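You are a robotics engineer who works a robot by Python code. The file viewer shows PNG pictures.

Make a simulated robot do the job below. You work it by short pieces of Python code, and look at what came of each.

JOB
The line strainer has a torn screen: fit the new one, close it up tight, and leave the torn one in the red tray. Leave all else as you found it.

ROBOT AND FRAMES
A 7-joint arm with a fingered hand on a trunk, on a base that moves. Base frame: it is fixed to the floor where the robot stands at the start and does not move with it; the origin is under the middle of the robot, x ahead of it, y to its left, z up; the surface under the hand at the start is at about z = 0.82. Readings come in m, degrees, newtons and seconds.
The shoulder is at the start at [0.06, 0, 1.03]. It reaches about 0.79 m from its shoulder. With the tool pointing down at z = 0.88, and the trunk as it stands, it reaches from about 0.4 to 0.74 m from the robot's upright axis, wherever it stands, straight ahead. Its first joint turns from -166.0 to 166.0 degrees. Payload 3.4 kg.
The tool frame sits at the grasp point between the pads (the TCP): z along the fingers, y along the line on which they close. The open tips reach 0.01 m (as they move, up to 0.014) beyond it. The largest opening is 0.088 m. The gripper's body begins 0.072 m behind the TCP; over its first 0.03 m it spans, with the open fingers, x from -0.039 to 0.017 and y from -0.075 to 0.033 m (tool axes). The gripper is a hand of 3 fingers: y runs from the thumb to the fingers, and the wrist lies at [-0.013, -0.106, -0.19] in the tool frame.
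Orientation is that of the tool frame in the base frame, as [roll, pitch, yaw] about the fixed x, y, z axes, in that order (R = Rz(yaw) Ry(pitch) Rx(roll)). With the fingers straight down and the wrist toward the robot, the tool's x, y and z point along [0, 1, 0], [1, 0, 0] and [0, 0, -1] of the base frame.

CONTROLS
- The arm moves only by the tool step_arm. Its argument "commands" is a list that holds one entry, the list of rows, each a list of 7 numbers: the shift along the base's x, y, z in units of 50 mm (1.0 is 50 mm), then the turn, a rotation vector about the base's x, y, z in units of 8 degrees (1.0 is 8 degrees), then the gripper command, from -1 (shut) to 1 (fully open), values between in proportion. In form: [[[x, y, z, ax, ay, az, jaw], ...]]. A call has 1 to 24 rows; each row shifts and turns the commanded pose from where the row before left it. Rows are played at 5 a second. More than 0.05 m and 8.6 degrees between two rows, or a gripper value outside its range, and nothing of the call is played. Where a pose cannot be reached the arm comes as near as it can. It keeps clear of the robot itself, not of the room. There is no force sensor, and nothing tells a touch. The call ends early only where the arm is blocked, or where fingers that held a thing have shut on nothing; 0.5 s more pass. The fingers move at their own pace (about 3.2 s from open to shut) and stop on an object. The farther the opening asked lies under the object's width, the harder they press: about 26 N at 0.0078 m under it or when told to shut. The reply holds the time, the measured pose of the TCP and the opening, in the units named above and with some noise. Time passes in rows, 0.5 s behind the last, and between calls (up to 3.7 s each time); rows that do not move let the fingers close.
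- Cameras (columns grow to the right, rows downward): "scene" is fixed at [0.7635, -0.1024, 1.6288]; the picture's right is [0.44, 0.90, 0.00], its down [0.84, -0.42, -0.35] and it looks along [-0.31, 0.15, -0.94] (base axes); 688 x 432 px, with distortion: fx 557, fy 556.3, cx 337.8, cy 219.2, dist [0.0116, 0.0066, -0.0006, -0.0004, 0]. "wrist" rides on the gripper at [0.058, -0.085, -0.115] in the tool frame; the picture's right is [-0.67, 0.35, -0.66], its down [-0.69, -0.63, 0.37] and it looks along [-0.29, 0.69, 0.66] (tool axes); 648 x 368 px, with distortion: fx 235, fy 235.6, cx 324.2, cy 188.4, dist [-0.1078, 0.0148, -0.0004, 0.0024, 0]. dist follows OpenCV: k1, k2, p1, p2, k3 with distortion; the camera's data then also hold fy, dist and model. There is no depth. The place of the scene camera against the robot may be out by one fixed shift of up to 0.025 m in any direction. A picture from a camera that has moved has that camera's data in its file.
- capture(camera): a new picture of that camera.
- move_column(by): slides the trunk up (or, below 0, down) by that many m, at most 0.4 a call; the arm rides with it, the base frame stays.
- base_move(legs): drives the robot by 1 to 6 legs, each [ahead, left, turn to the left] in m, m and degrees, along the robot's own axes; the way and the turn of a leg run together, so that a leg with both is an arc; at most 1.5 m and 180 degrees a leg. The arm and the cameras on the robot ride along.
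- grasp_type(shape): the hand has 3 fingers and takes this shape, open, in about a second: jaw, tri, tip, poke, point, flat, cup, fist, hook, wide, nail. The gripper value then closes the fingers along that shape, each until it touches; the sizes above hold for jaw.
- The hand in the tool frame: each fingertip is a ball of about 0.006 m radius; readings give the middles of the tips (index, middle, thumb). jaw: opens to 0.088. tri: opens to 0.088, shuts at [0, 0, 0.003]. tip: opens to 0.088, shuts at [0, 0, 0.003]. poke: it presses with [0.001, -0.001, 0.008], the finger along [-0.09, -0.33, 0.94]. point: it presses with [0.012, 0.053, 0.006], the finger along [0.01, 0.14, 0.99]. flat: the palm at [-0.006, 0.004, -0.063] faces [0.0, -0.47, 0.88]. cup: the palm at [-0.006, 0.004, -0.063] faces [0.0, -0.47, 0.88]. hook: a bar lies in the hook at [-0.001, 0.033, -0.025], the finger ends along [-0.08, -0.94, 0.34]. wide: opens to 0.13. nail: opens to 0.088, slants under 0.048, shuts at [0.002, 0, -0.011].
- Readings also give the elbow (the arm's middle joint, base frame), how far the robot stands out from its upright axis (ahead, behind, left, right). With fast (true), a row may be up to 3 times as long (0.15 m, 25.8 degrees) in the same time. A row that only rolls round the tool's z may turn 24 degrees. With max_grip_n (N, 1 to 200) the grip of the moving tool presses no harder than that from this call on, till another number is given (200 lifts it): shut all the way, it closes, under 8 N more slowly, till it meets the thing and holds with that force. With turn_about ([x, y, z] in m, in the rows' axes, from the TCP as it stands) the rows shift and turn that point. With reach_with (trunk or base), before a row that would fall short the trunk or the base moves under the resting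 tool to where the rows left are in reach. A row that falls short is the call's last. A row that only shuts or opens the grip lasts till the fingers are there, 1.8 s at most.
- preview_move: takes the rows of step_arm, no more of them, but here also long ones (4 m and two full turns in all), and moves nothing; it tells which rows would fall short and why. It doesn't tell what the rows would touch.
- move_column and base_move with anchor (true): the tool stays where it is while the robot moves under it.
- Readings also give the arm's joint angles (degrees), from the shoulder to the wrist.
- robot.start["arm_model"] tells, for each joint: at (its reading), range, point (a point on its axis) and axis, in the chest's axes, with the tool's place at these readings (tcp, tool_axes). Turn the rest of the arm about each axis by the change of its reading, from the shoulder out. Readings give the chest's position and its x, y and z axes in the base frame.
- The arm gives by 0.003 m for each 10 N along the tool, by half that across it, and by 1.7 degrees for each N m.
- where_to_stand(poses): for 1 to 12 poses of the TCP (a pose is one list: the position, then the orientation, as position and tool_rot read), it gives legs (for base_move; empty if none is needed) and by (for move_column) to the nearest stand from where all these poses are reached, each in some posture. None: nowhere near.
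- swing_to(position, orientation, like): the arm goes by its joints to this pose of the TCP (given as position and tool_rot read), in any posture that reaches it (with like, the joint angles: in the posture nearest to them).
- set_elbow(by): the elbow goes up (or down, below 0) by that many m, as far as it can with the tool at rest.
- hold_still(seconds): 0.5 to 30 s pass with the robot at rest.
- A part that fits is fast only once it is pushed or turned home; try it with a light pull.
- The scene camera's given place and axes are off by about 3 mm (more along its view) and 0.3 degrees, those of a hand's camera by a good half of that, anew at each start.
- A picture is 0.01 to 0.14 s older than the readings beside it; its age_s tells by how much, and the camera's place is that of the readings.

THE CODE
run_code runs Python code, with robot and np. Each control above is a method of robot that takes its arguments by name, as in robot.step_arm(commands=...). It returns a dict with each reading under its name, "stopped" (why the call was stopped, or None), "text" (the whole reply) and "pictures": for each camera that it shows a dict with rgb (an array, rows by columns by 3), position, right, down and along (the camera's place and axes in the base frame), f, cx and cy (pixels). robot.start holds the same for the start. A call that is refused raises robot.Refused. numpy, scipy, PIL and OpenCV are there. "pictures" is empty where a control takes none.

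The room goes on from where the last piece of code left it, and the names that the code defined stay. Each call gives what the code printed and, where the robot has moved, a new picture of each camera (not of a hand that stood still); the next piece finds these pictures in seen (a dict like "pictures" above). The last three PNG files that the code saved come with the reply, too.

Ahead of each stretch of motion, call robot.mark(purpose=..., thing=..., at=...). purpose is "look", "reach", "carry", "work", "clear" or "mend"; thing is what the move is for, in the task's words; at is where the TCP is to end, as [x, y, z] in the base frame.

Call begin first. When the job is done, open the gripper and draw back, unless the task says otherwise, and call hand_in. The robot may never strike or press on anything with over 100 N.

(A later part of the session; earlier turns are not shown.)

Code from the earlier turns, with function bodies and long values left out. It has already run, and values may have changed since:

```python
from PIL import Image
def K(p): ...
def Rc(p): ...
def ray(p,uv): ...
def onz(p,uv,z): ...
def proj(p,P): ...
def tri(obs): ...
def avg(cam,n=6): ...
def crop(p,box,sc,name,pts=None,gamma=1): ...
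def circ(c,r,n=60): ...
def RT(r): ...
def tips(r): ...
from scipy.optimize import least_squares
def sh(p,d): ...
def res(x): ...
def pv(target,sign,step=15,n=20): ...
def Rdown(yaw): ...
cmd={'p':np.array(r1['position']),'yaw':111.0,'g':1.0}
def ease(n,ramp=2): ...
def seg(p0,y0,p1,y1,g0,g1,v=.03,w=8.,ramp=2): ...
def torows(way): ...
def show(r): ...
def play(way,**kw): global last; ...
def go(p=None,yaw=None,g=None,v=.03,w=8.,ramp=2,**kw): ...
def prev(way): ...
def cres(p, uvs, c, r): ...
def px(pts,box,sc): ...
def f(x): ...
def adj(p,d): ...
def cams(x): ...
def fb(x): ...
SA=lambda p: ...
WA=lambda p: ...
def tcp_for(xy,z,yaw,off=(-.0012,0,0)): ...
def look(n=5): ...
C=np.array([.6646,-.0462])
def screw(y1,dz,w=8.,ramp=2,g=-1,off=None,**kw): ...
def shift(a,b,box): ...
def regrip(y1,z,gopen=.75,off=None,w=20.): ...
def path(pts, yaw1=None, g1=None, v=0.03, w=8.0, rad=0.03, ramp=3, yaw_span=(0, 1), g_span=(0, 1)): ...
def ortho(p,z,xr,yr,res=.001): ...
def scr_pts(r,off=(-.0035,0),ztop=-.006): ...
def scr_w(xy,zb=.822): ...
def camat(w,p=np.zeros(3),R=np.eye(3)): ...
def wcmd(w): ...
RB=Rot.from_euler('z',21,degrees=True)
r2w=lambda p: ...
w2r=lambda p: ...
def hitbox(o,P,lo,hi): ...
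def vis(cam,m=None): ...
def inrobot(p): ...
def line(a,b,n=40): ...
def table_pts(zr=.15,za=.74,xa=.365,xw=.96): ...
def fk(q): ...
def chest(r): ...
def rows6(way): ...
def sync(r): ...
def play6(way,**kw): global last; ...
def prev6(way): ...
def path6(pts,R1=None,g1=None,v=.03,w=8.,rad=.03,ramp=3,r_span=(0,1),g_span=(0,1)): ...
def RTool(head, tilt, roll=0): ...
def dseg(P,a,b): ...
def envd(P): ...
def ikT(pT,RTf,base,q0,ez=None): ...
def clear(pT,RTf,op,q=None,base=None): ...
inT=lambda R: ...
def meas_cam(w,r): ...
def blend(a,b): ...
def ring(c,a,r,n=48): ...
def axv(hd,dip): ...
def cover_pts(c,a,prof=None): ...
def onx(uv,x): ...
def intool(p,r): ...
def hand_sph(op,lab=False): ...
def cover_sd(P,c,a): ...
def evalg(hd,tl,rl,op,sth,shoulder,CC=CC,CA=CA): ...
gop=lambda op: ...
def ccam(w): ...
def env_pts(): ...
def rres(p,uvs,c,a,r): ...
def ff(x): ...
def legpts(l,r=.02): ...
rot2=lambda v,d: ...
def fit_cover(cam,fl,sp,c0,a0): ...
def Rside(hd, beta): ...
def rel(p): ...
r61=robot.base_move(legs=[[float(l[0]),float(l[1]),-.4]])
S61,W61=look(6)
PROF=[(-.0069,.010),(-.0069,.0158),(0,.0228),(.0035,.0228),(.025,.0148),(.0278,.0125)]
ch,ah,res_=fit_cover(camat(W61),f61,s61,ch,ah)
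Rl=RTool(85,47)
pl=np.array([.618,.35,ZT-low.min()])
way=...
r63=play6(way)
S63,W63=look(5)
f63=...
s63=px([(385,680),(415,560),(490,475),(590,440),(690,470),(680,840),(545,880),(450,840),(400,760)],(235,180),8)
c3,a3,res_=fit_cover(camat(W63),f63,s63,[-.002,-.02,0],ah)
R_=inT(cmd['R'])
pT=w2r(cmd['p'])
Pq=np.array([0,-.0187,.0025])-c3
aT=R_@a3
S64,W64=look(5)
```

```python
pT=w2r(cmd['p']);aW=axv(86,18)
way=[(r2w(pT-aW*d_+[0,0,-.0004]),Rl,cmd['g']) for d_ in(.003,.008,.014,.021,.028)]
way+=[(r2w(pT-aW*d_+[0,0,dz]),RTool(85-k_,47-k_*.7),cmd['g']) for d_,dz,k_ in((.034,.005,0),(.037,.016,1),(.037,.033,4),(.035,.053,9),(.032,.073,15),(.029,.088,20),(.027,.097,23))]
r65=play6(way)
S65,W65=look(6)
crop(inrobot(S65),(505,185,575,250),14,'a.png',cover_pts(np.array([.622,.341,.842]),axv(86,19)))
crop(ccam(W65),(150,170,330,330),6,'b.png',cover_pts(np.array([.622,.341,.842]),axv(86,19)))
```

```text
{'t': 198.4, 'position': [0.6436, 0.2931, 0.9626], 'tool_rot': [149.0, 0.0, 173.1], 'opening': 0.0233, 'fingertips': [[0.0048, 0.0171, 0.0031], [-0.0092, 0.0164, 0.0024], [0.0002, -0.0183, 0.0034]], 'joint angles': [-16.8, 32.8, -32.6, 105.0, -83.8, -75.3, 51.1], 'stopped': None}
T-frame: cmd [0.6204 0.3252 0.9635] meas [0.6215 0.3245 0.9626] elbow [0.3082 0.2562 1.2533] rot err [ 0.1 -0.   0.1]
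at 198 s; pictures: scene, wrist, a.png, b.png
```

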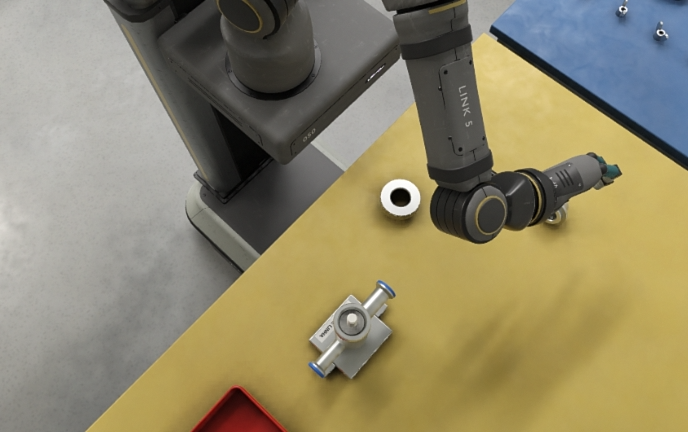

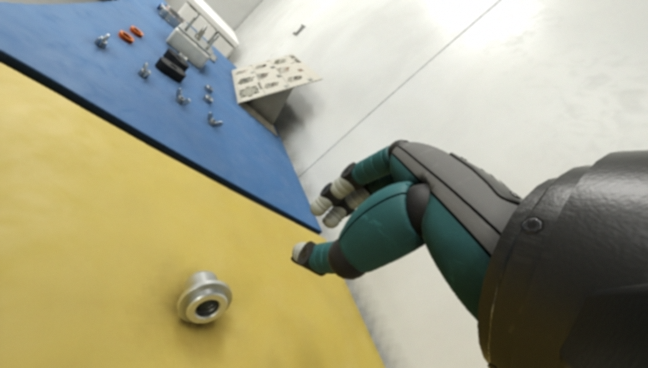

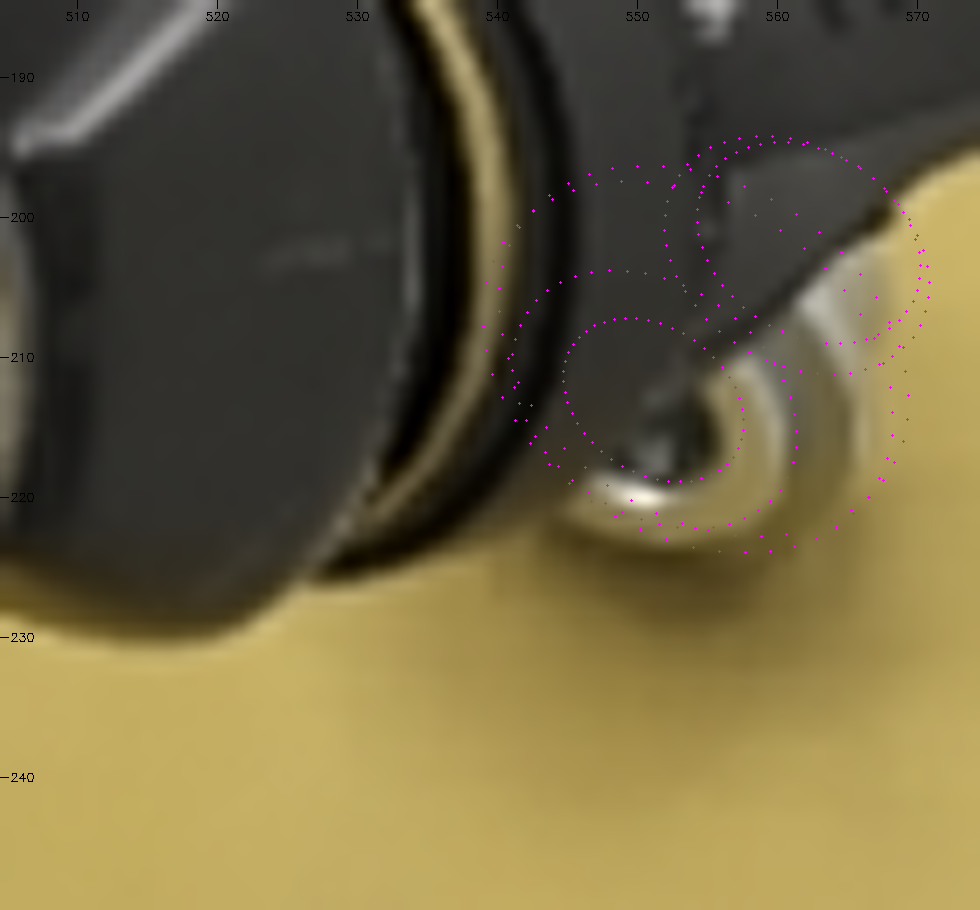

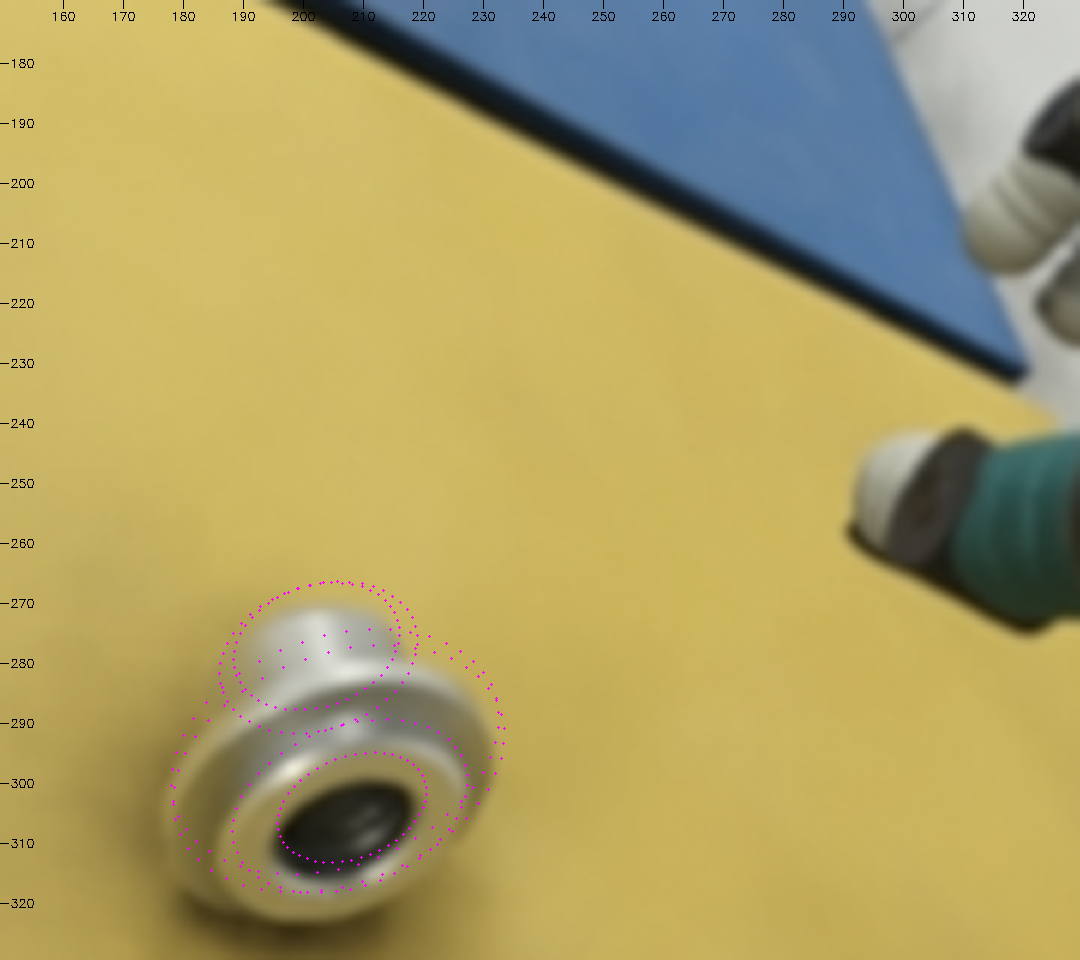

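```python
cpT=w2r(chest(r65)[0]);cRT=RB.inv().as_matrix()@chest(r65)[1]
def ikW(pT,R,q0): return ikT(cRT.T@(np.array(pT)-cpT),cRT.T@inT(R),np.zeros(3),np.radians(q0))
def fkT(q):
    p,R,J=fk(q);return cpT+cRT@p,cRT@R,cpT+J@cRT.T
print('blue corner',tri([(inrobot(S65),(491.5,24.5)),(meas_cam(W61,r61),(45,112))]))
Rg=Rside(-4,47);pgT=np.array([.622,.356,.836])
ppre=pgT+[0,.02,.10]
for seed in ([-35,50,0,80,70,60,0],[-25,50,15,80,70,60,0]):
    q1,e=ikW(ppre,Rg,seed);q2,e2=ikW(pgT,Rg,np.degrees(q1));print(np.degrees(q1).round(0),np.degrees(q2).round(0),e,e2,fkT(q2)[2][[3,5]])
q1,e=ikW(ppre,Rg,[-35,50,0,80,70,60,0]);q0=np.radians(r65['joint angles'])
H=hand_sph(.024)
for t in np.linspace(0,1,11):
    p_,R_,J=fkT(q0+(q1-q0)*t);P=p_+H[:,:3]@R_.T;print(round(t,1),p_.round(3),'lowest',(P[:,2]-H[:,3]).min().round(3),'max y',(P[:,1]+H[:,3]).max().round(3))
```

```text
blue corner (array([0.3395, 0.5705, 0.8194]), [array([-0.4,  0. ]), array([0.7, 0.2])])
[-61.  47. -35.  83. -39.  57.  47.] [-60.  59. -34.  85. -40.  47.  57.] 0.0018694536741570276 9.923640287793325e-06 [[0.2839 0.4223 1.1598]
 [0.5255 0.4933 0.9747]]
[-57.  45. -29.  83. -44.  59.  49.] [-56.  57. -29.  85. -46.  49.  60.] 0.000885969660358441 1.0405007973672484e-05 [[0.2924 0.4121 1.1664]
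 [0.5255 0.4933 0.9747]]
0.0 [0.62  0.324 0.964] lowest 0.947 max y 0.348
0.1 [0.658 0.33  0.948] lowest 0.932 max y 0.357
0.2 [0.69  0.334 0.937] lowest 0.923 max y 0.365
0.3 [0.714 0.336 0.931] lowest 0.917 max y 0.371
0.4 [0.729 0.338 0.927] lowest 0.915 max y 0.376
0.5 [0.735 0.34  0.926] lowest 0.914 max y 0.396
0.6 [0.731 0.343 0.926] lowest 0.915 max y 0.425
0.7 [0.718 0.348 0.927] lowest 0.917 max y 0.453
0.8 [0.695 0.355 0.929] lowest 0.92 max y 0.491
0.9 [0.662 0.364 0.932] lowest 0.922 max y 0.529
1.0 [0.622 0.376 0.936] lowest 0.925 max y 0.565
at 198 s; pictures: none, as the robot has not moved
```

```python
robot.mark(purpose="mend",thing="line strainer's cover (regrip by the dome)",at=list(r2w(pgT)))
r66=robot.swing_to(position=list(map(float,r2w(ppre))),orientation=list(map(float,Rg.as_euler('xyz',degrees=True))),like=list(map(float,np.degrees(q1))));last=r66;sync(r66)
print(r66['text'])
S66,W66=look(8)
c0=np.array([.621,.338,.841]);a0=axv(86,19)
crop(inrobot(S66),(520,180,590,240),14,'a.png')
C66=blend(meas_cam(W66,r66),inrobot(W66));u,v=proj(C66,c0)[0].astype(int);print(u,v)
box66=(u-50,v-45,u+50,min(368,v+45));crop(C66,box66,10,'b.png')
```

```text
t: 201.3
position: [0.625, 0.3427, 0.936]
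tool_rot: [179.7, 47.0, 106.9]
opening: 0.0233
shape: jaw
fingertips: [[0.0048, 0.0171, 0.0031], [-0.0092, 0.0164, 0.0024], [0.0002, -0.0183, 0.0034]]
joint angles: [-61.9, 46.4, -35.3, 83.5, -39.5, 56.5, 46.9]
elbow: [0.2854, 0.2362, 1.2092]
trunk travel left (down, up): [-0.522, 0.068]
robot x, y, heading: [0.1875, 0.0107, 20.7]
stands out: [0.583, 0.272, 0.343, 0.28]
chest position: [0.1805, 0.0125, 1.0484]
chest axes: [[0.9353, 0.3539, 0.0002], [-0.3539, 0.9353, -0.0012], [-0.0006, 0.001, 1.0]]
216 222
at 201 s; pictures: scene, wrist, a.png, b.png
```

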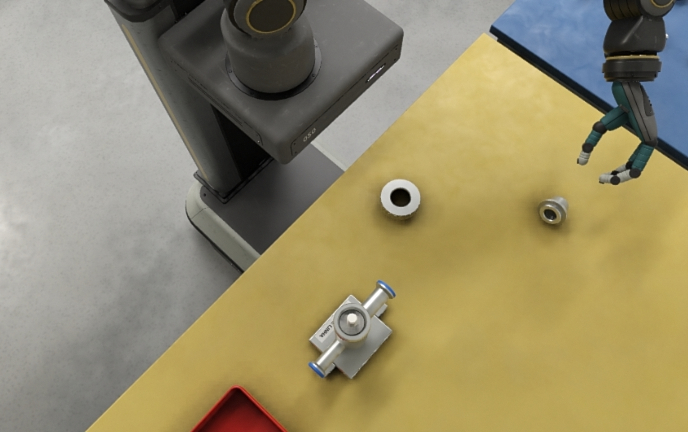

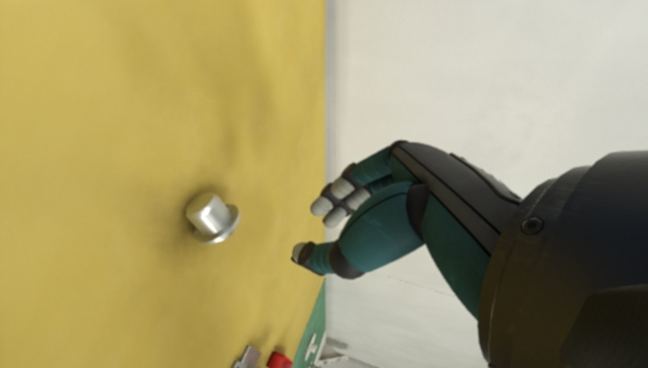

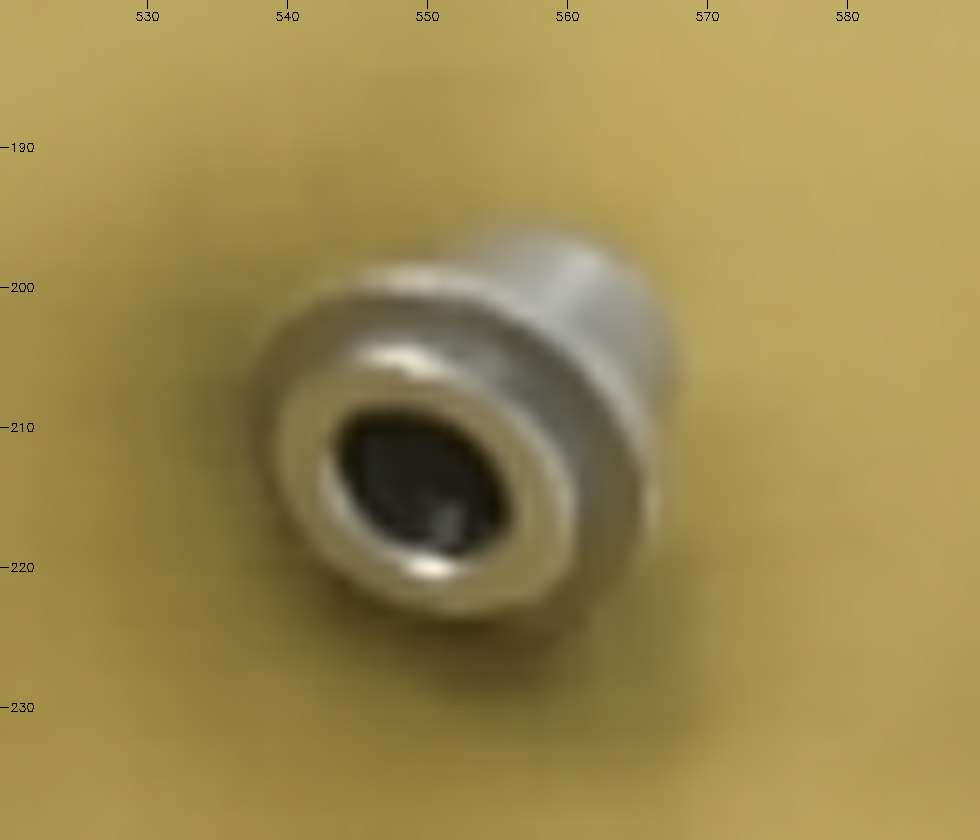

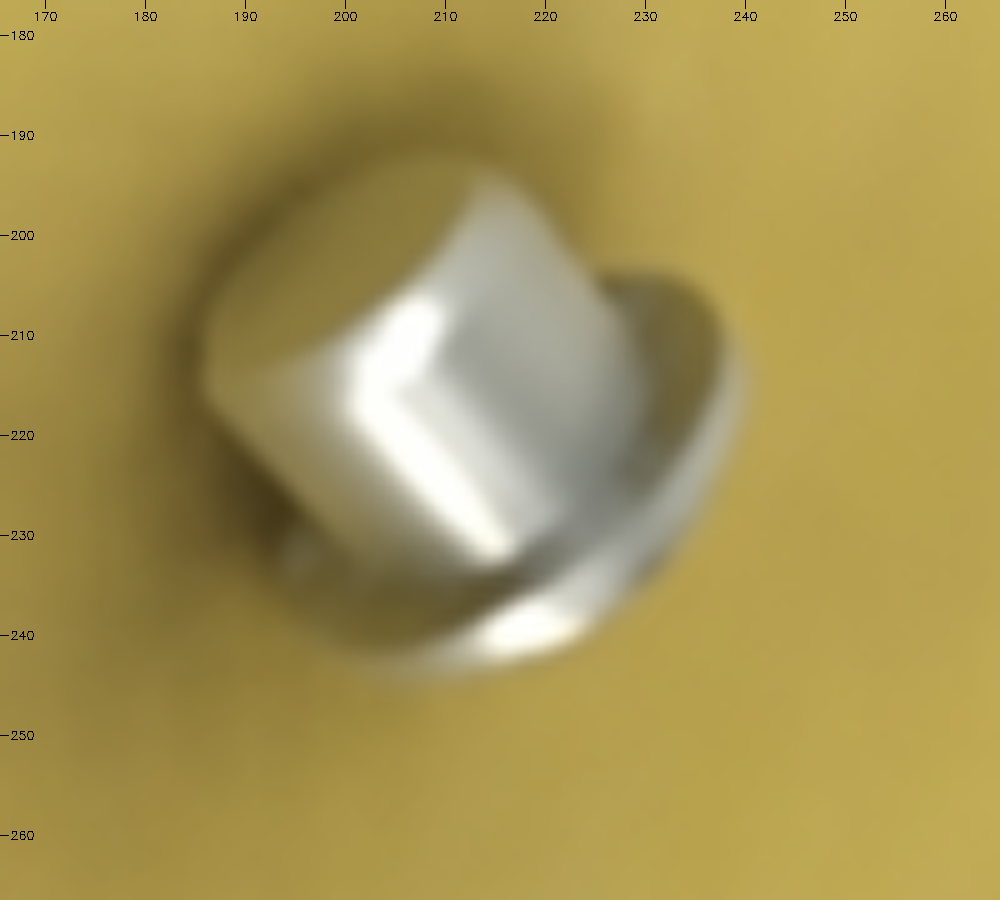

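```python
top66=px([(205,335),(235,255),(320,190),(420,155),(470,185),(440,270),(350,335),(255,372)],box66,10)
bk66=px([(650,268),(705,295),(722,360),(690,450),(610,540),(490,622),(390,652),(310,635),(278,580)],box66,10)
fr66=px([(748,390),(725,480),(660,575),(570,640),(460,675)],box66,10)
ho66=px([(335,445),(380,408),(450,420),(505,480),(510,530),(460,558),(390,545),(345,500)],(520,180),14)
fs66=px([(252,390),(295,310),(400,288),(520,320),(610,405),(645,510),(615,600)],(520,180),14)
sp66=px([(275,440),(310,375),(400,350),(500,390),(570,480),(560,570),(470,613),(360,585),(290,515)],(520,180),14)
ho65=px([(272,848),(305,803),(375,780),(413,805),(385,855),(320,882)],(150,170),6)
C65=blend(meas_cam(W65,r65),inrobot(W65));S66T=inrobot(S66)
def ff(x):
    c_=x[:3];a=axv(x[3],x[4]);L,t_,Hh,rh,rs=x[5:10];d1=x[10:13];d2=x[13:16]
    return np.r_[rres(C66,top66,c_+a*Hh,a,.0128),rres(C66,bk66,c_+a*t_,a,.0225),rres(C66,fr66,c_,a,.0228),
      rres(S66T,ho66,c_+d1-a*L,a,rh),rres(S66T,fs66,c_+d1,a,.0225),rres(S66T,sp66,c_+d1-a*(L-.001),a,rs),rres(C65,ho65,c_+d2-a*L,a,rh),d1/.002,d2/.001,(Hh-.028)/.001,(t_-.0035)/.001]
of=least_squares(ff,np.r_[c0,86,19,.008,.0035,.028,.0097,.0165,np.zeros(6)],x_scale=[.001]*3+[1,1]+[.001]*11);print(of.x,of.fun.round(1))
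c1=of.x[:3];a1=axv(*of.x[3:5])
PROF=[(-of.x[5],.010),(-of.x[5],.0158),(0,.0228),(of.x[6],.0228),(of.x[7]-.0025,.0148),(of.x[7],.0128)]
print(cover_pts(c1,a1)[:,2].reshape(6,-1).min(1))
crop(C66,box66,10,'b.png',cover_pts(c1,a1))
crop(S66T,(520,100,688,240),6,'a.png',np.vstack([cover_pts(c1,a1),w2r(tips(r66))]))
```

```text
[ 0.6213  0.3355  0.8414 90.1222 17.5233  0.0047  0.0043  0.0284  0.0096  0.0167 -0.0003  0.0008  0.0004  0.     -0.0001 -0.0001] [-0.3  0.6  0.  -0.3 -0.6  0.4 -0.3 -0.1 -0.2 -0.3 -0.3 -0.1 -0.3 -0.3 -0.3 -0.5 -0.3 -0.5  0.3  1.2  0.7 -0.6  0.2  0.4  0.4  0.2  0.3 -0.2 -0.
 -0.1 -0.9 -0.1 -0.1  0.3 -0.1 -0.4  0.1 -0.1 -0.2  0.1 -0.  -0.2 -0.3  0.1  0.5  0.4 -0.1 -0.4  0.  -0.1 -0.4  0.1 -0.2  0.4  0.2  0.  -0.1 -0.1
  0.4  0.8]
[0.8333 0.8277 0.8197 0.8184 0.8195 0.8206]
at 201 s; pictures: b.png, a.png
```

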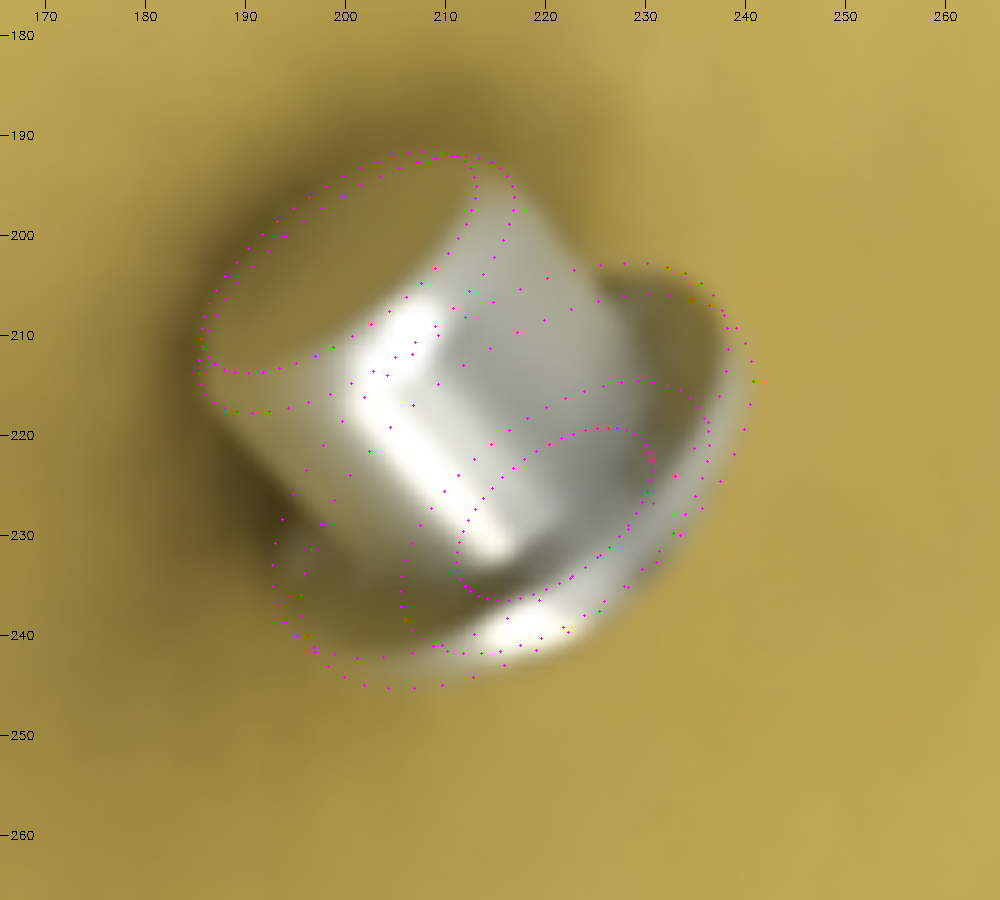

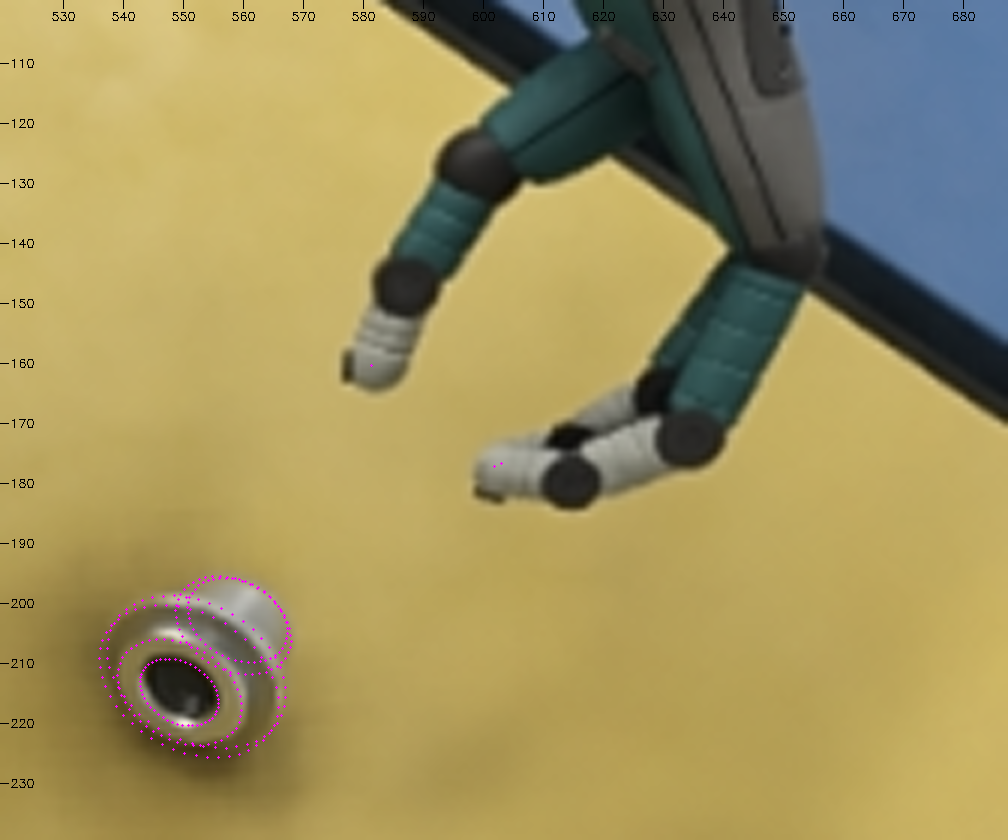

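```python
Rg=Rside(0,47);R_=inT(Rg);GP=np.array([-.0015,-.0005,.003])
pgT=c1+a1*.018-R_@GP;print(pgT)
way=path6([r2w(pgT-R_[:,2]*.035),r2w(pgT-R_[:,2]*.004)],R1=Rg,g1=gop(.044),v=.014,rad=.02,g_span=(0,.4),r_span=(0,.6))+[(r2w(pgT),Rg,gop(.044))]
prev6(way)
r67=play6(way)
S67,W67=look(6);C67=blend(blend(meas_cam(W67,r67),inrobot(W67)),ccam(W67))
crop(C67,(250,170,370,290),8,'b.png',np.vstack([cover_pts(c1,a1,PROF[3:]),w2r(tips(r67))]))
crop(inrobot(S67),(515,160,605,240),11,'a.png',np.vstack([cover_pts(c1,a1,PROF[2:3]),w2r(tips(r67))]))
```

```text
[0.6218 0.3559 0.8369]
every row is in reach
{'t': 204.0, 'position': [0.6324, 0.3211, 0.8368], 'tool_rot': [-179.7, 47.1, 110.8], 'opening': 0.0429, 'fingertips': [[0.005, 0.0279, 0.0032], [-0.0089, 0.0279, 0.0023], [-0.0003, -0.0294, 0.0024]], 'joint angles': [-61.7, 56.9, -35.6, 89.3, -42.6, 42.8, 57.9], 'stopped': None}
T-frame: cmd [0.6218 0.3559 0.8369] meas [0.6211 0.3547 0.8368] elbow [0.2773 0.4245 1.1688] rot err [-0.2  0.2 -0.4]
at 204 s; pictures: scene, wrist, b.png, a.png
```

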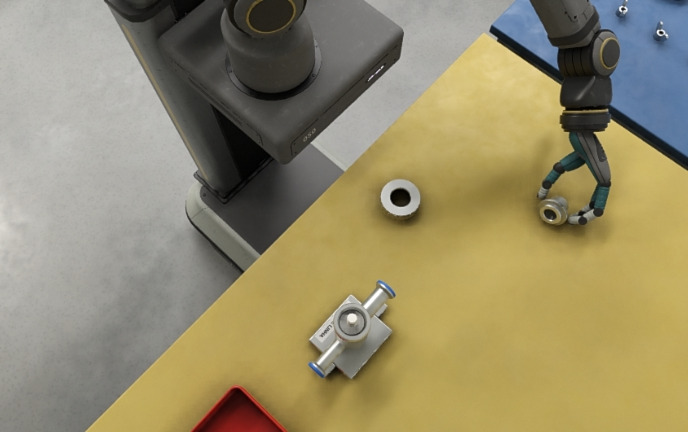

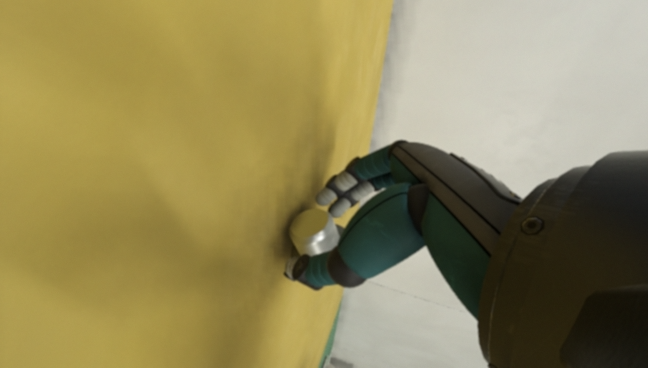

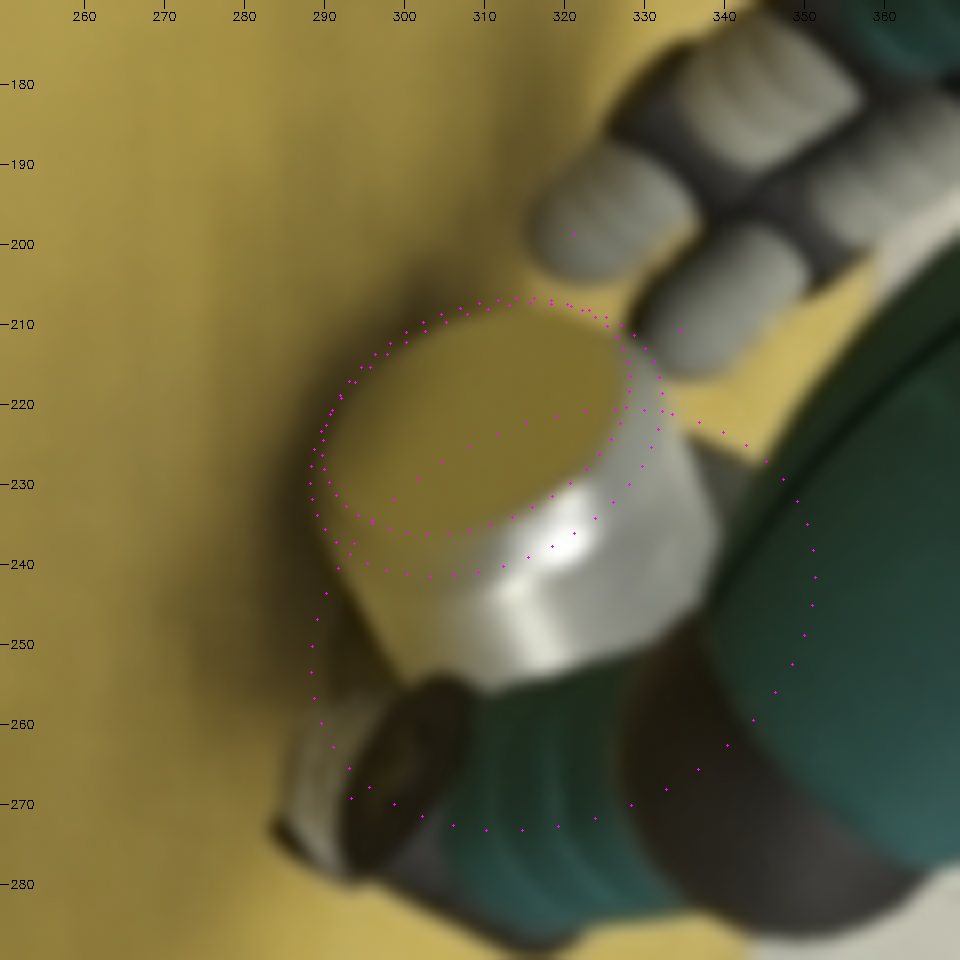

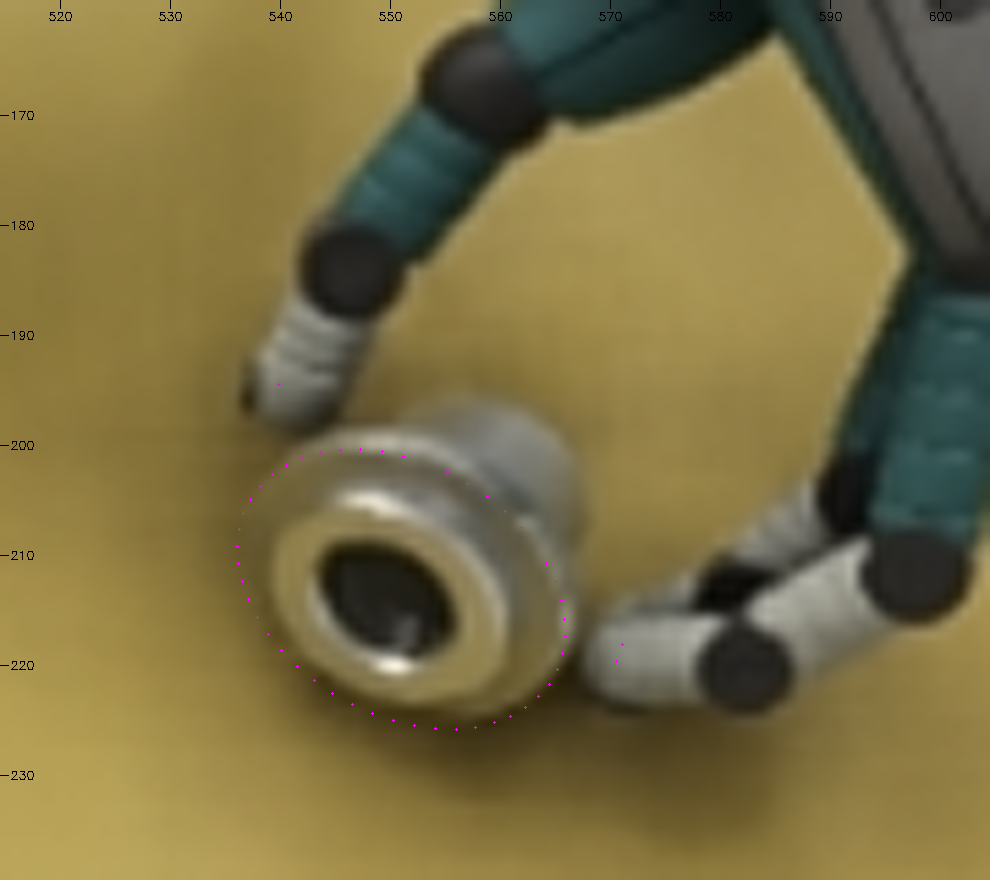

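```python
r68=play6([(r2w(pgT),Rg,-1)],max_grip_n=8)
S68,W68=look(4)
Pq=(pgT+np.array(r68['fingertips'])@R_.T)-c1;nup=np.cross([1,0,0],a1);print('s',Pq@a1,'up',Pq@nup,'side',Pq[:,0])
r69=play6([(r2w(pgT+[0,0,dz]),Rg,-1) for dz in(.001,.003,.005,.007,.008)])
S69,W69=look(4)
print(shift(W68,W69,(292,210,335,245)))
ct,at=R_.T@(c1-pgT),R_.T@a1
ims=[]
for w_,r_ in((W68,r68),(W69,r69)):
    crop(camat(w_),(275,180,365,280),8,'t.png',np.vstack([cover_pts(ct,at,PROF[3:]),r_['fingertips']]));ims.append(np.array(Image.open('t.png')))
Image.fromarray(np.hstack(ims)).save('b.png')
crop(inrobot(S69),(515,160,605,240),11,'a.png',np.vstack([cover_pts(c1+[0,0,.008],a1,PROF[:3]),w2r(tips(r69))]))
```

```text
{'t': 205.6, 'position': [0.6323, 0.321, 0.8366], 'tool_rot': [-179.7, 47.1, 110.8], 'opening': 0.0231, 'fingertips': [[0.0047, 0.0175, 0.0044], [-0.009, 0.0184, 0.0032], [0.0004, -0.0191, 0.0031]], 'joint angles': [-61.7, 56.9, -35.6, 89.4, -42.6, 42.8, 57.9], 'stopped': None}
T-frame: cmd [0.6218 0.3559 0.8369] meas [0.6209 0.3546 0.8366] elbow [0.2773 0.4245 1.1688] rot err [-0.2  0.2 -0.4]
s [0.0227 0.0113 0.0196] up [-0.0043  0.0035 -0.001 ] side [ 0.018   0.0189 -0.0186]
{'t': 207.0, 'position': [0.6335, 0.3216, 0.8442], 'tool_rot': [-179.7, 47.1, 110.9], 'opening': 0.0227, 'fingertips': [[0.0047, 0.0175, 0.0044], [-0.009, 0.0184, 0.0032], [0.0004, -0.0191, 0.0031]], 'joint angles': [-61.7, 55.8, -35.8, 89.7, -42.7, 43.1, 57.1], 'stopped': None}
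T-frame: cmd [0.6218 0.3559 0.8449] meas [0.6223 0.3548 0.8442] elbow [0.2779 0.4223 1.1709] rot err [-0.2  0.2 -0.3]
(array([0.29, 0.45]), 0.949)
at 207 s; pictures: scene, wrist, t.png, b.png, a.png
```

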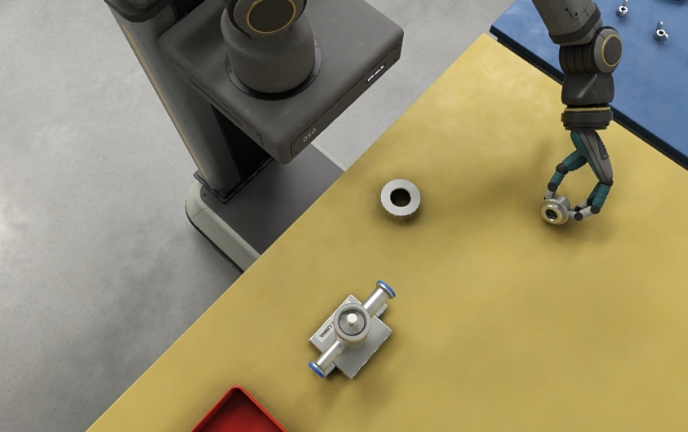

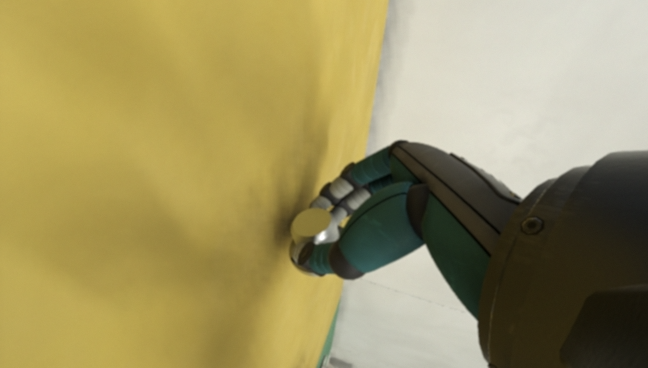

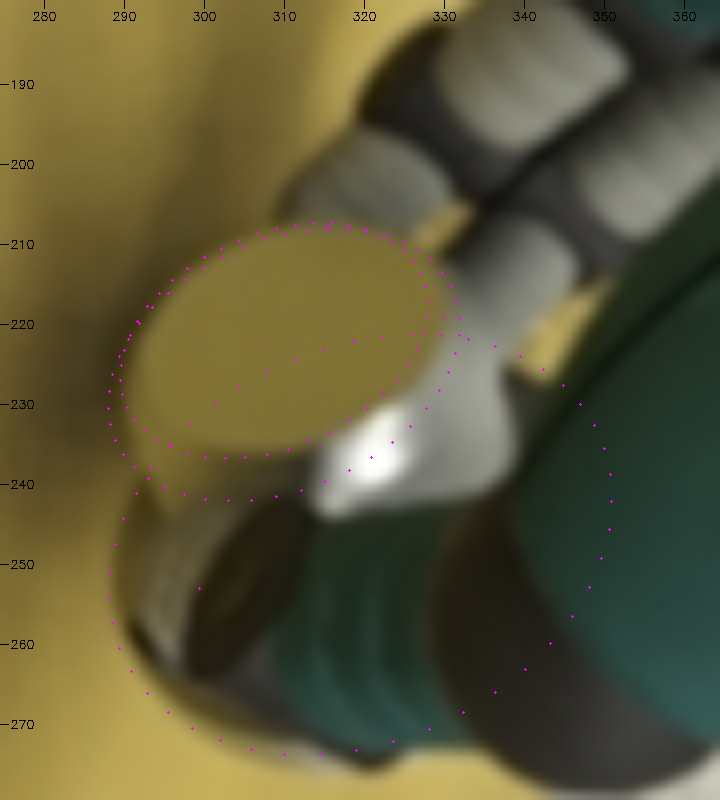

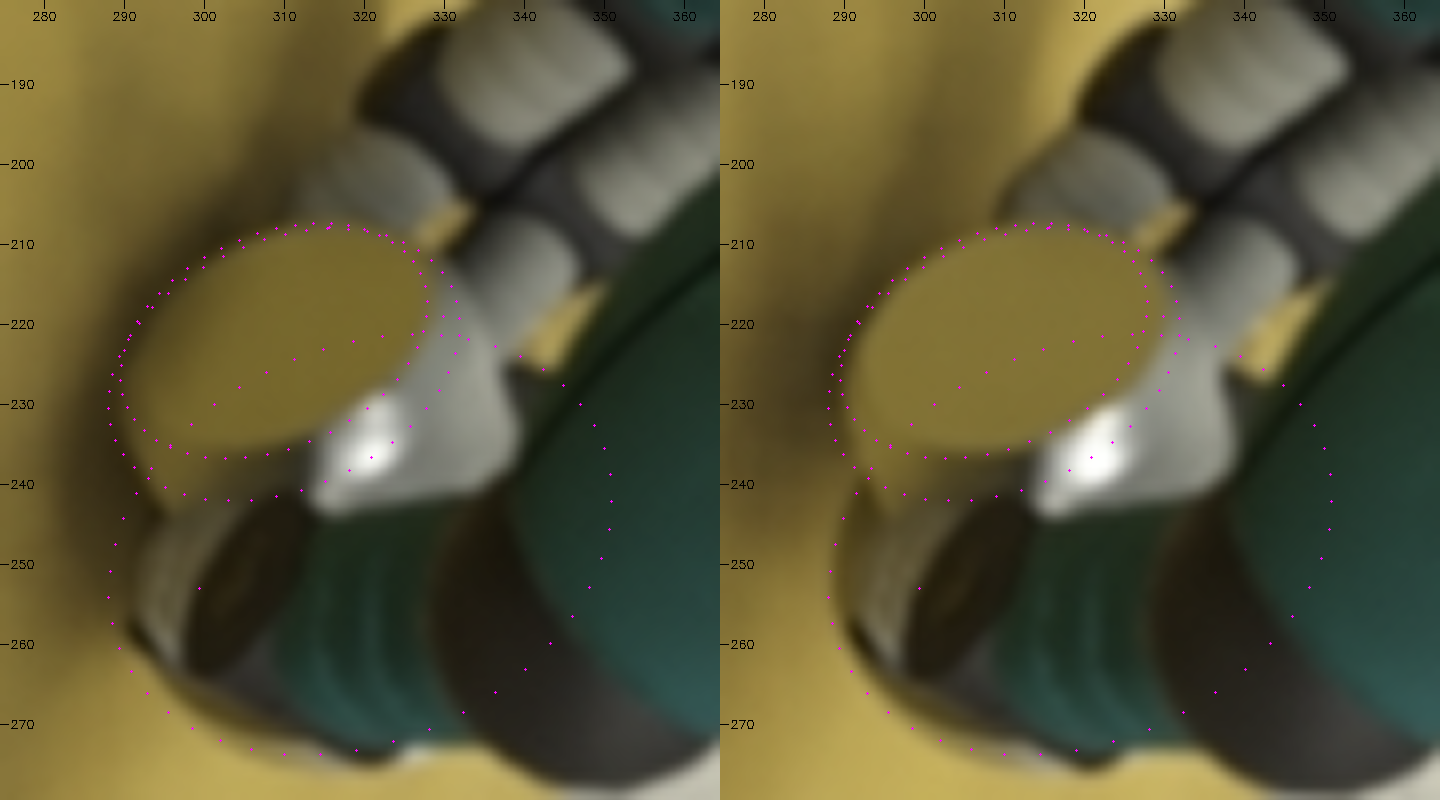

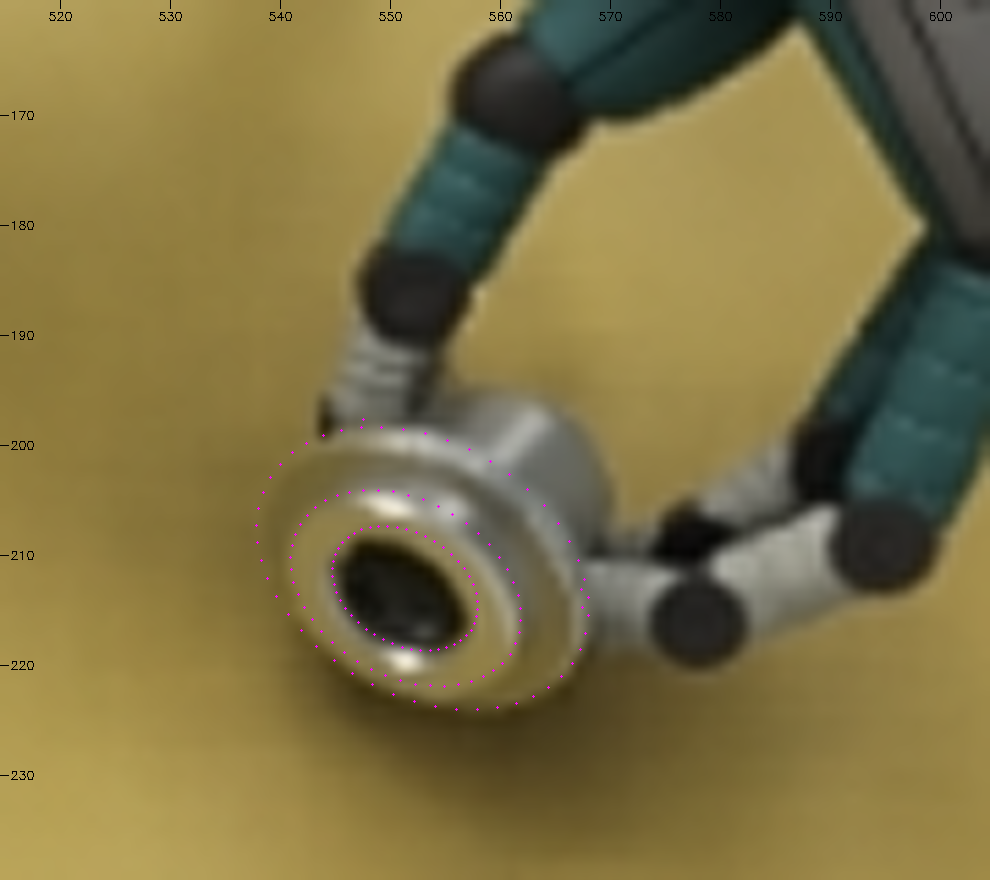

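```python
robot.mark(purpose="carry",thing="line strainer's cover",at=[*C,.962])
Ru=Rside(-10,-56)
way=path6([r2w([.615,.335,.872]),r2w([.60,.27,.875])],R1=Ru,v=.02,w=7,rad=.03,r_span=(.05,1))
q=np.array(r69['joint angles'])
for p_,Rr,_ in way[::3]+[way[-1],(r2w([.56,.15,1.0]),Rside(-25,-56),-1),(r2w([.52,0,1.0]),Rside(-40,-56),-1),(r2w([.52,0,.962]),Rside(-40,-56),-1)]:
    q,e=ikW(w2r(p_),Rr,q);J=fkT(q)[2];q=np.degrees(q);H=hand_sph(.023);P=w2r(p_)+H[:,:3]@inT(Rr).T
    print(q.round(0),round(e,3),J[5].round(3),'low',(P[:,2]-H[:,3]).min().round(3),'pipe',(dseg(P,[.52,0,.91],[.52,.075,.91])-H[:,3]-.016).min().round(3))
prev6(way)
r70=play6(way)
S70,W70=look(8)
crop(camat(W70),(275,180,365,285),9,'b.png',np.array(r70['fingertips']))
u,v=proj(S70,r70['position'])[0].astype(int);box70=(u-35,v-30,u+35,v+35);print(box70)
crop(S70,box70,14,'a.png',tips(r70))
```

```text
[-62.  56. -36.  90. -43.  43.  57.] 0.0 [0.516 0.485 0.985] low 0.835 pipe 0.276
[-61.  47. -37.  98. -42.  33.  60.] 0.0 [0.512 0.448 1.017] low 0.846 pipe 0.266
[-55.  35. -38. 110. -39.  16.  61.] 0.0 [0.504 0.376 1.051] low 0.859 pipe 0.242
[-30.  24. -21. 118. -40.  -0.  61.] 0.0 [0.495 0.296 1.056] low 0.864 pipe 0.185
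[-14.  24. -16. 123. -63. -23.  86.] 0.0 [0.484 0.219 1.036] low 0.862 pipe 0.124
[ -2.  31. -15. 123. -65. -47.  93.] 0.0 [0.473 0.153 0.996] low 0.861 pipe 0.058
[  4.  37. -14. 121. -65. -59.  96.] 0.0 [0.467 0.126 0.971] low 0.86 pipe 0.027
[  4.  37. -14. 121. -65. -59.  96.] 0.0 [0.467 0.126 0.971] low 0.86 pipe 0.027
[ 11.   9. -26. 129. -85. -53. 117.] 0.0 [0.394 0.046 1.096] low 0.985 pipe 0.091
[ 25.  17. -35. 121. -87. -62. 119.] 0.0 [ 0.333 -0.058  1.096] low 0.985 pipe 0.061
[ 26.  24. -33. 122. -81. -64. 112.] 0.0 [ 0.333 -0.058  1.058] low 0.947 pipe 0.025
every row is in reach
{'t': 211.2, 'position': [0.6443, 0.2328, 0.8761], 'tool_rot': [-179.7, -55.8, 100.7], 'opening': 0.0227, 'fingertips': [[0.0043, 0.0168, 0.0042], [-0.009, 0.0184, 0.0032], [-0.0011, -0.0186, 0.0021]], 'joint angles': [46.8, 40.4, 30.9, 120.7, -76.8, -36.8, 86.7], 'stopped': None}
T-frame: cmd [0.6   0.27  0.875] meas [0.6005 0.268  0.8761] elbow [0.2907 0.0995 1.2278] rot err [-0.2  0.1 -0.1]
(np.int64(484), np.int64(198), np.int64(554), np.int64(263))
at 211 s; pictures: scene, wrist, b.png, a.png
```

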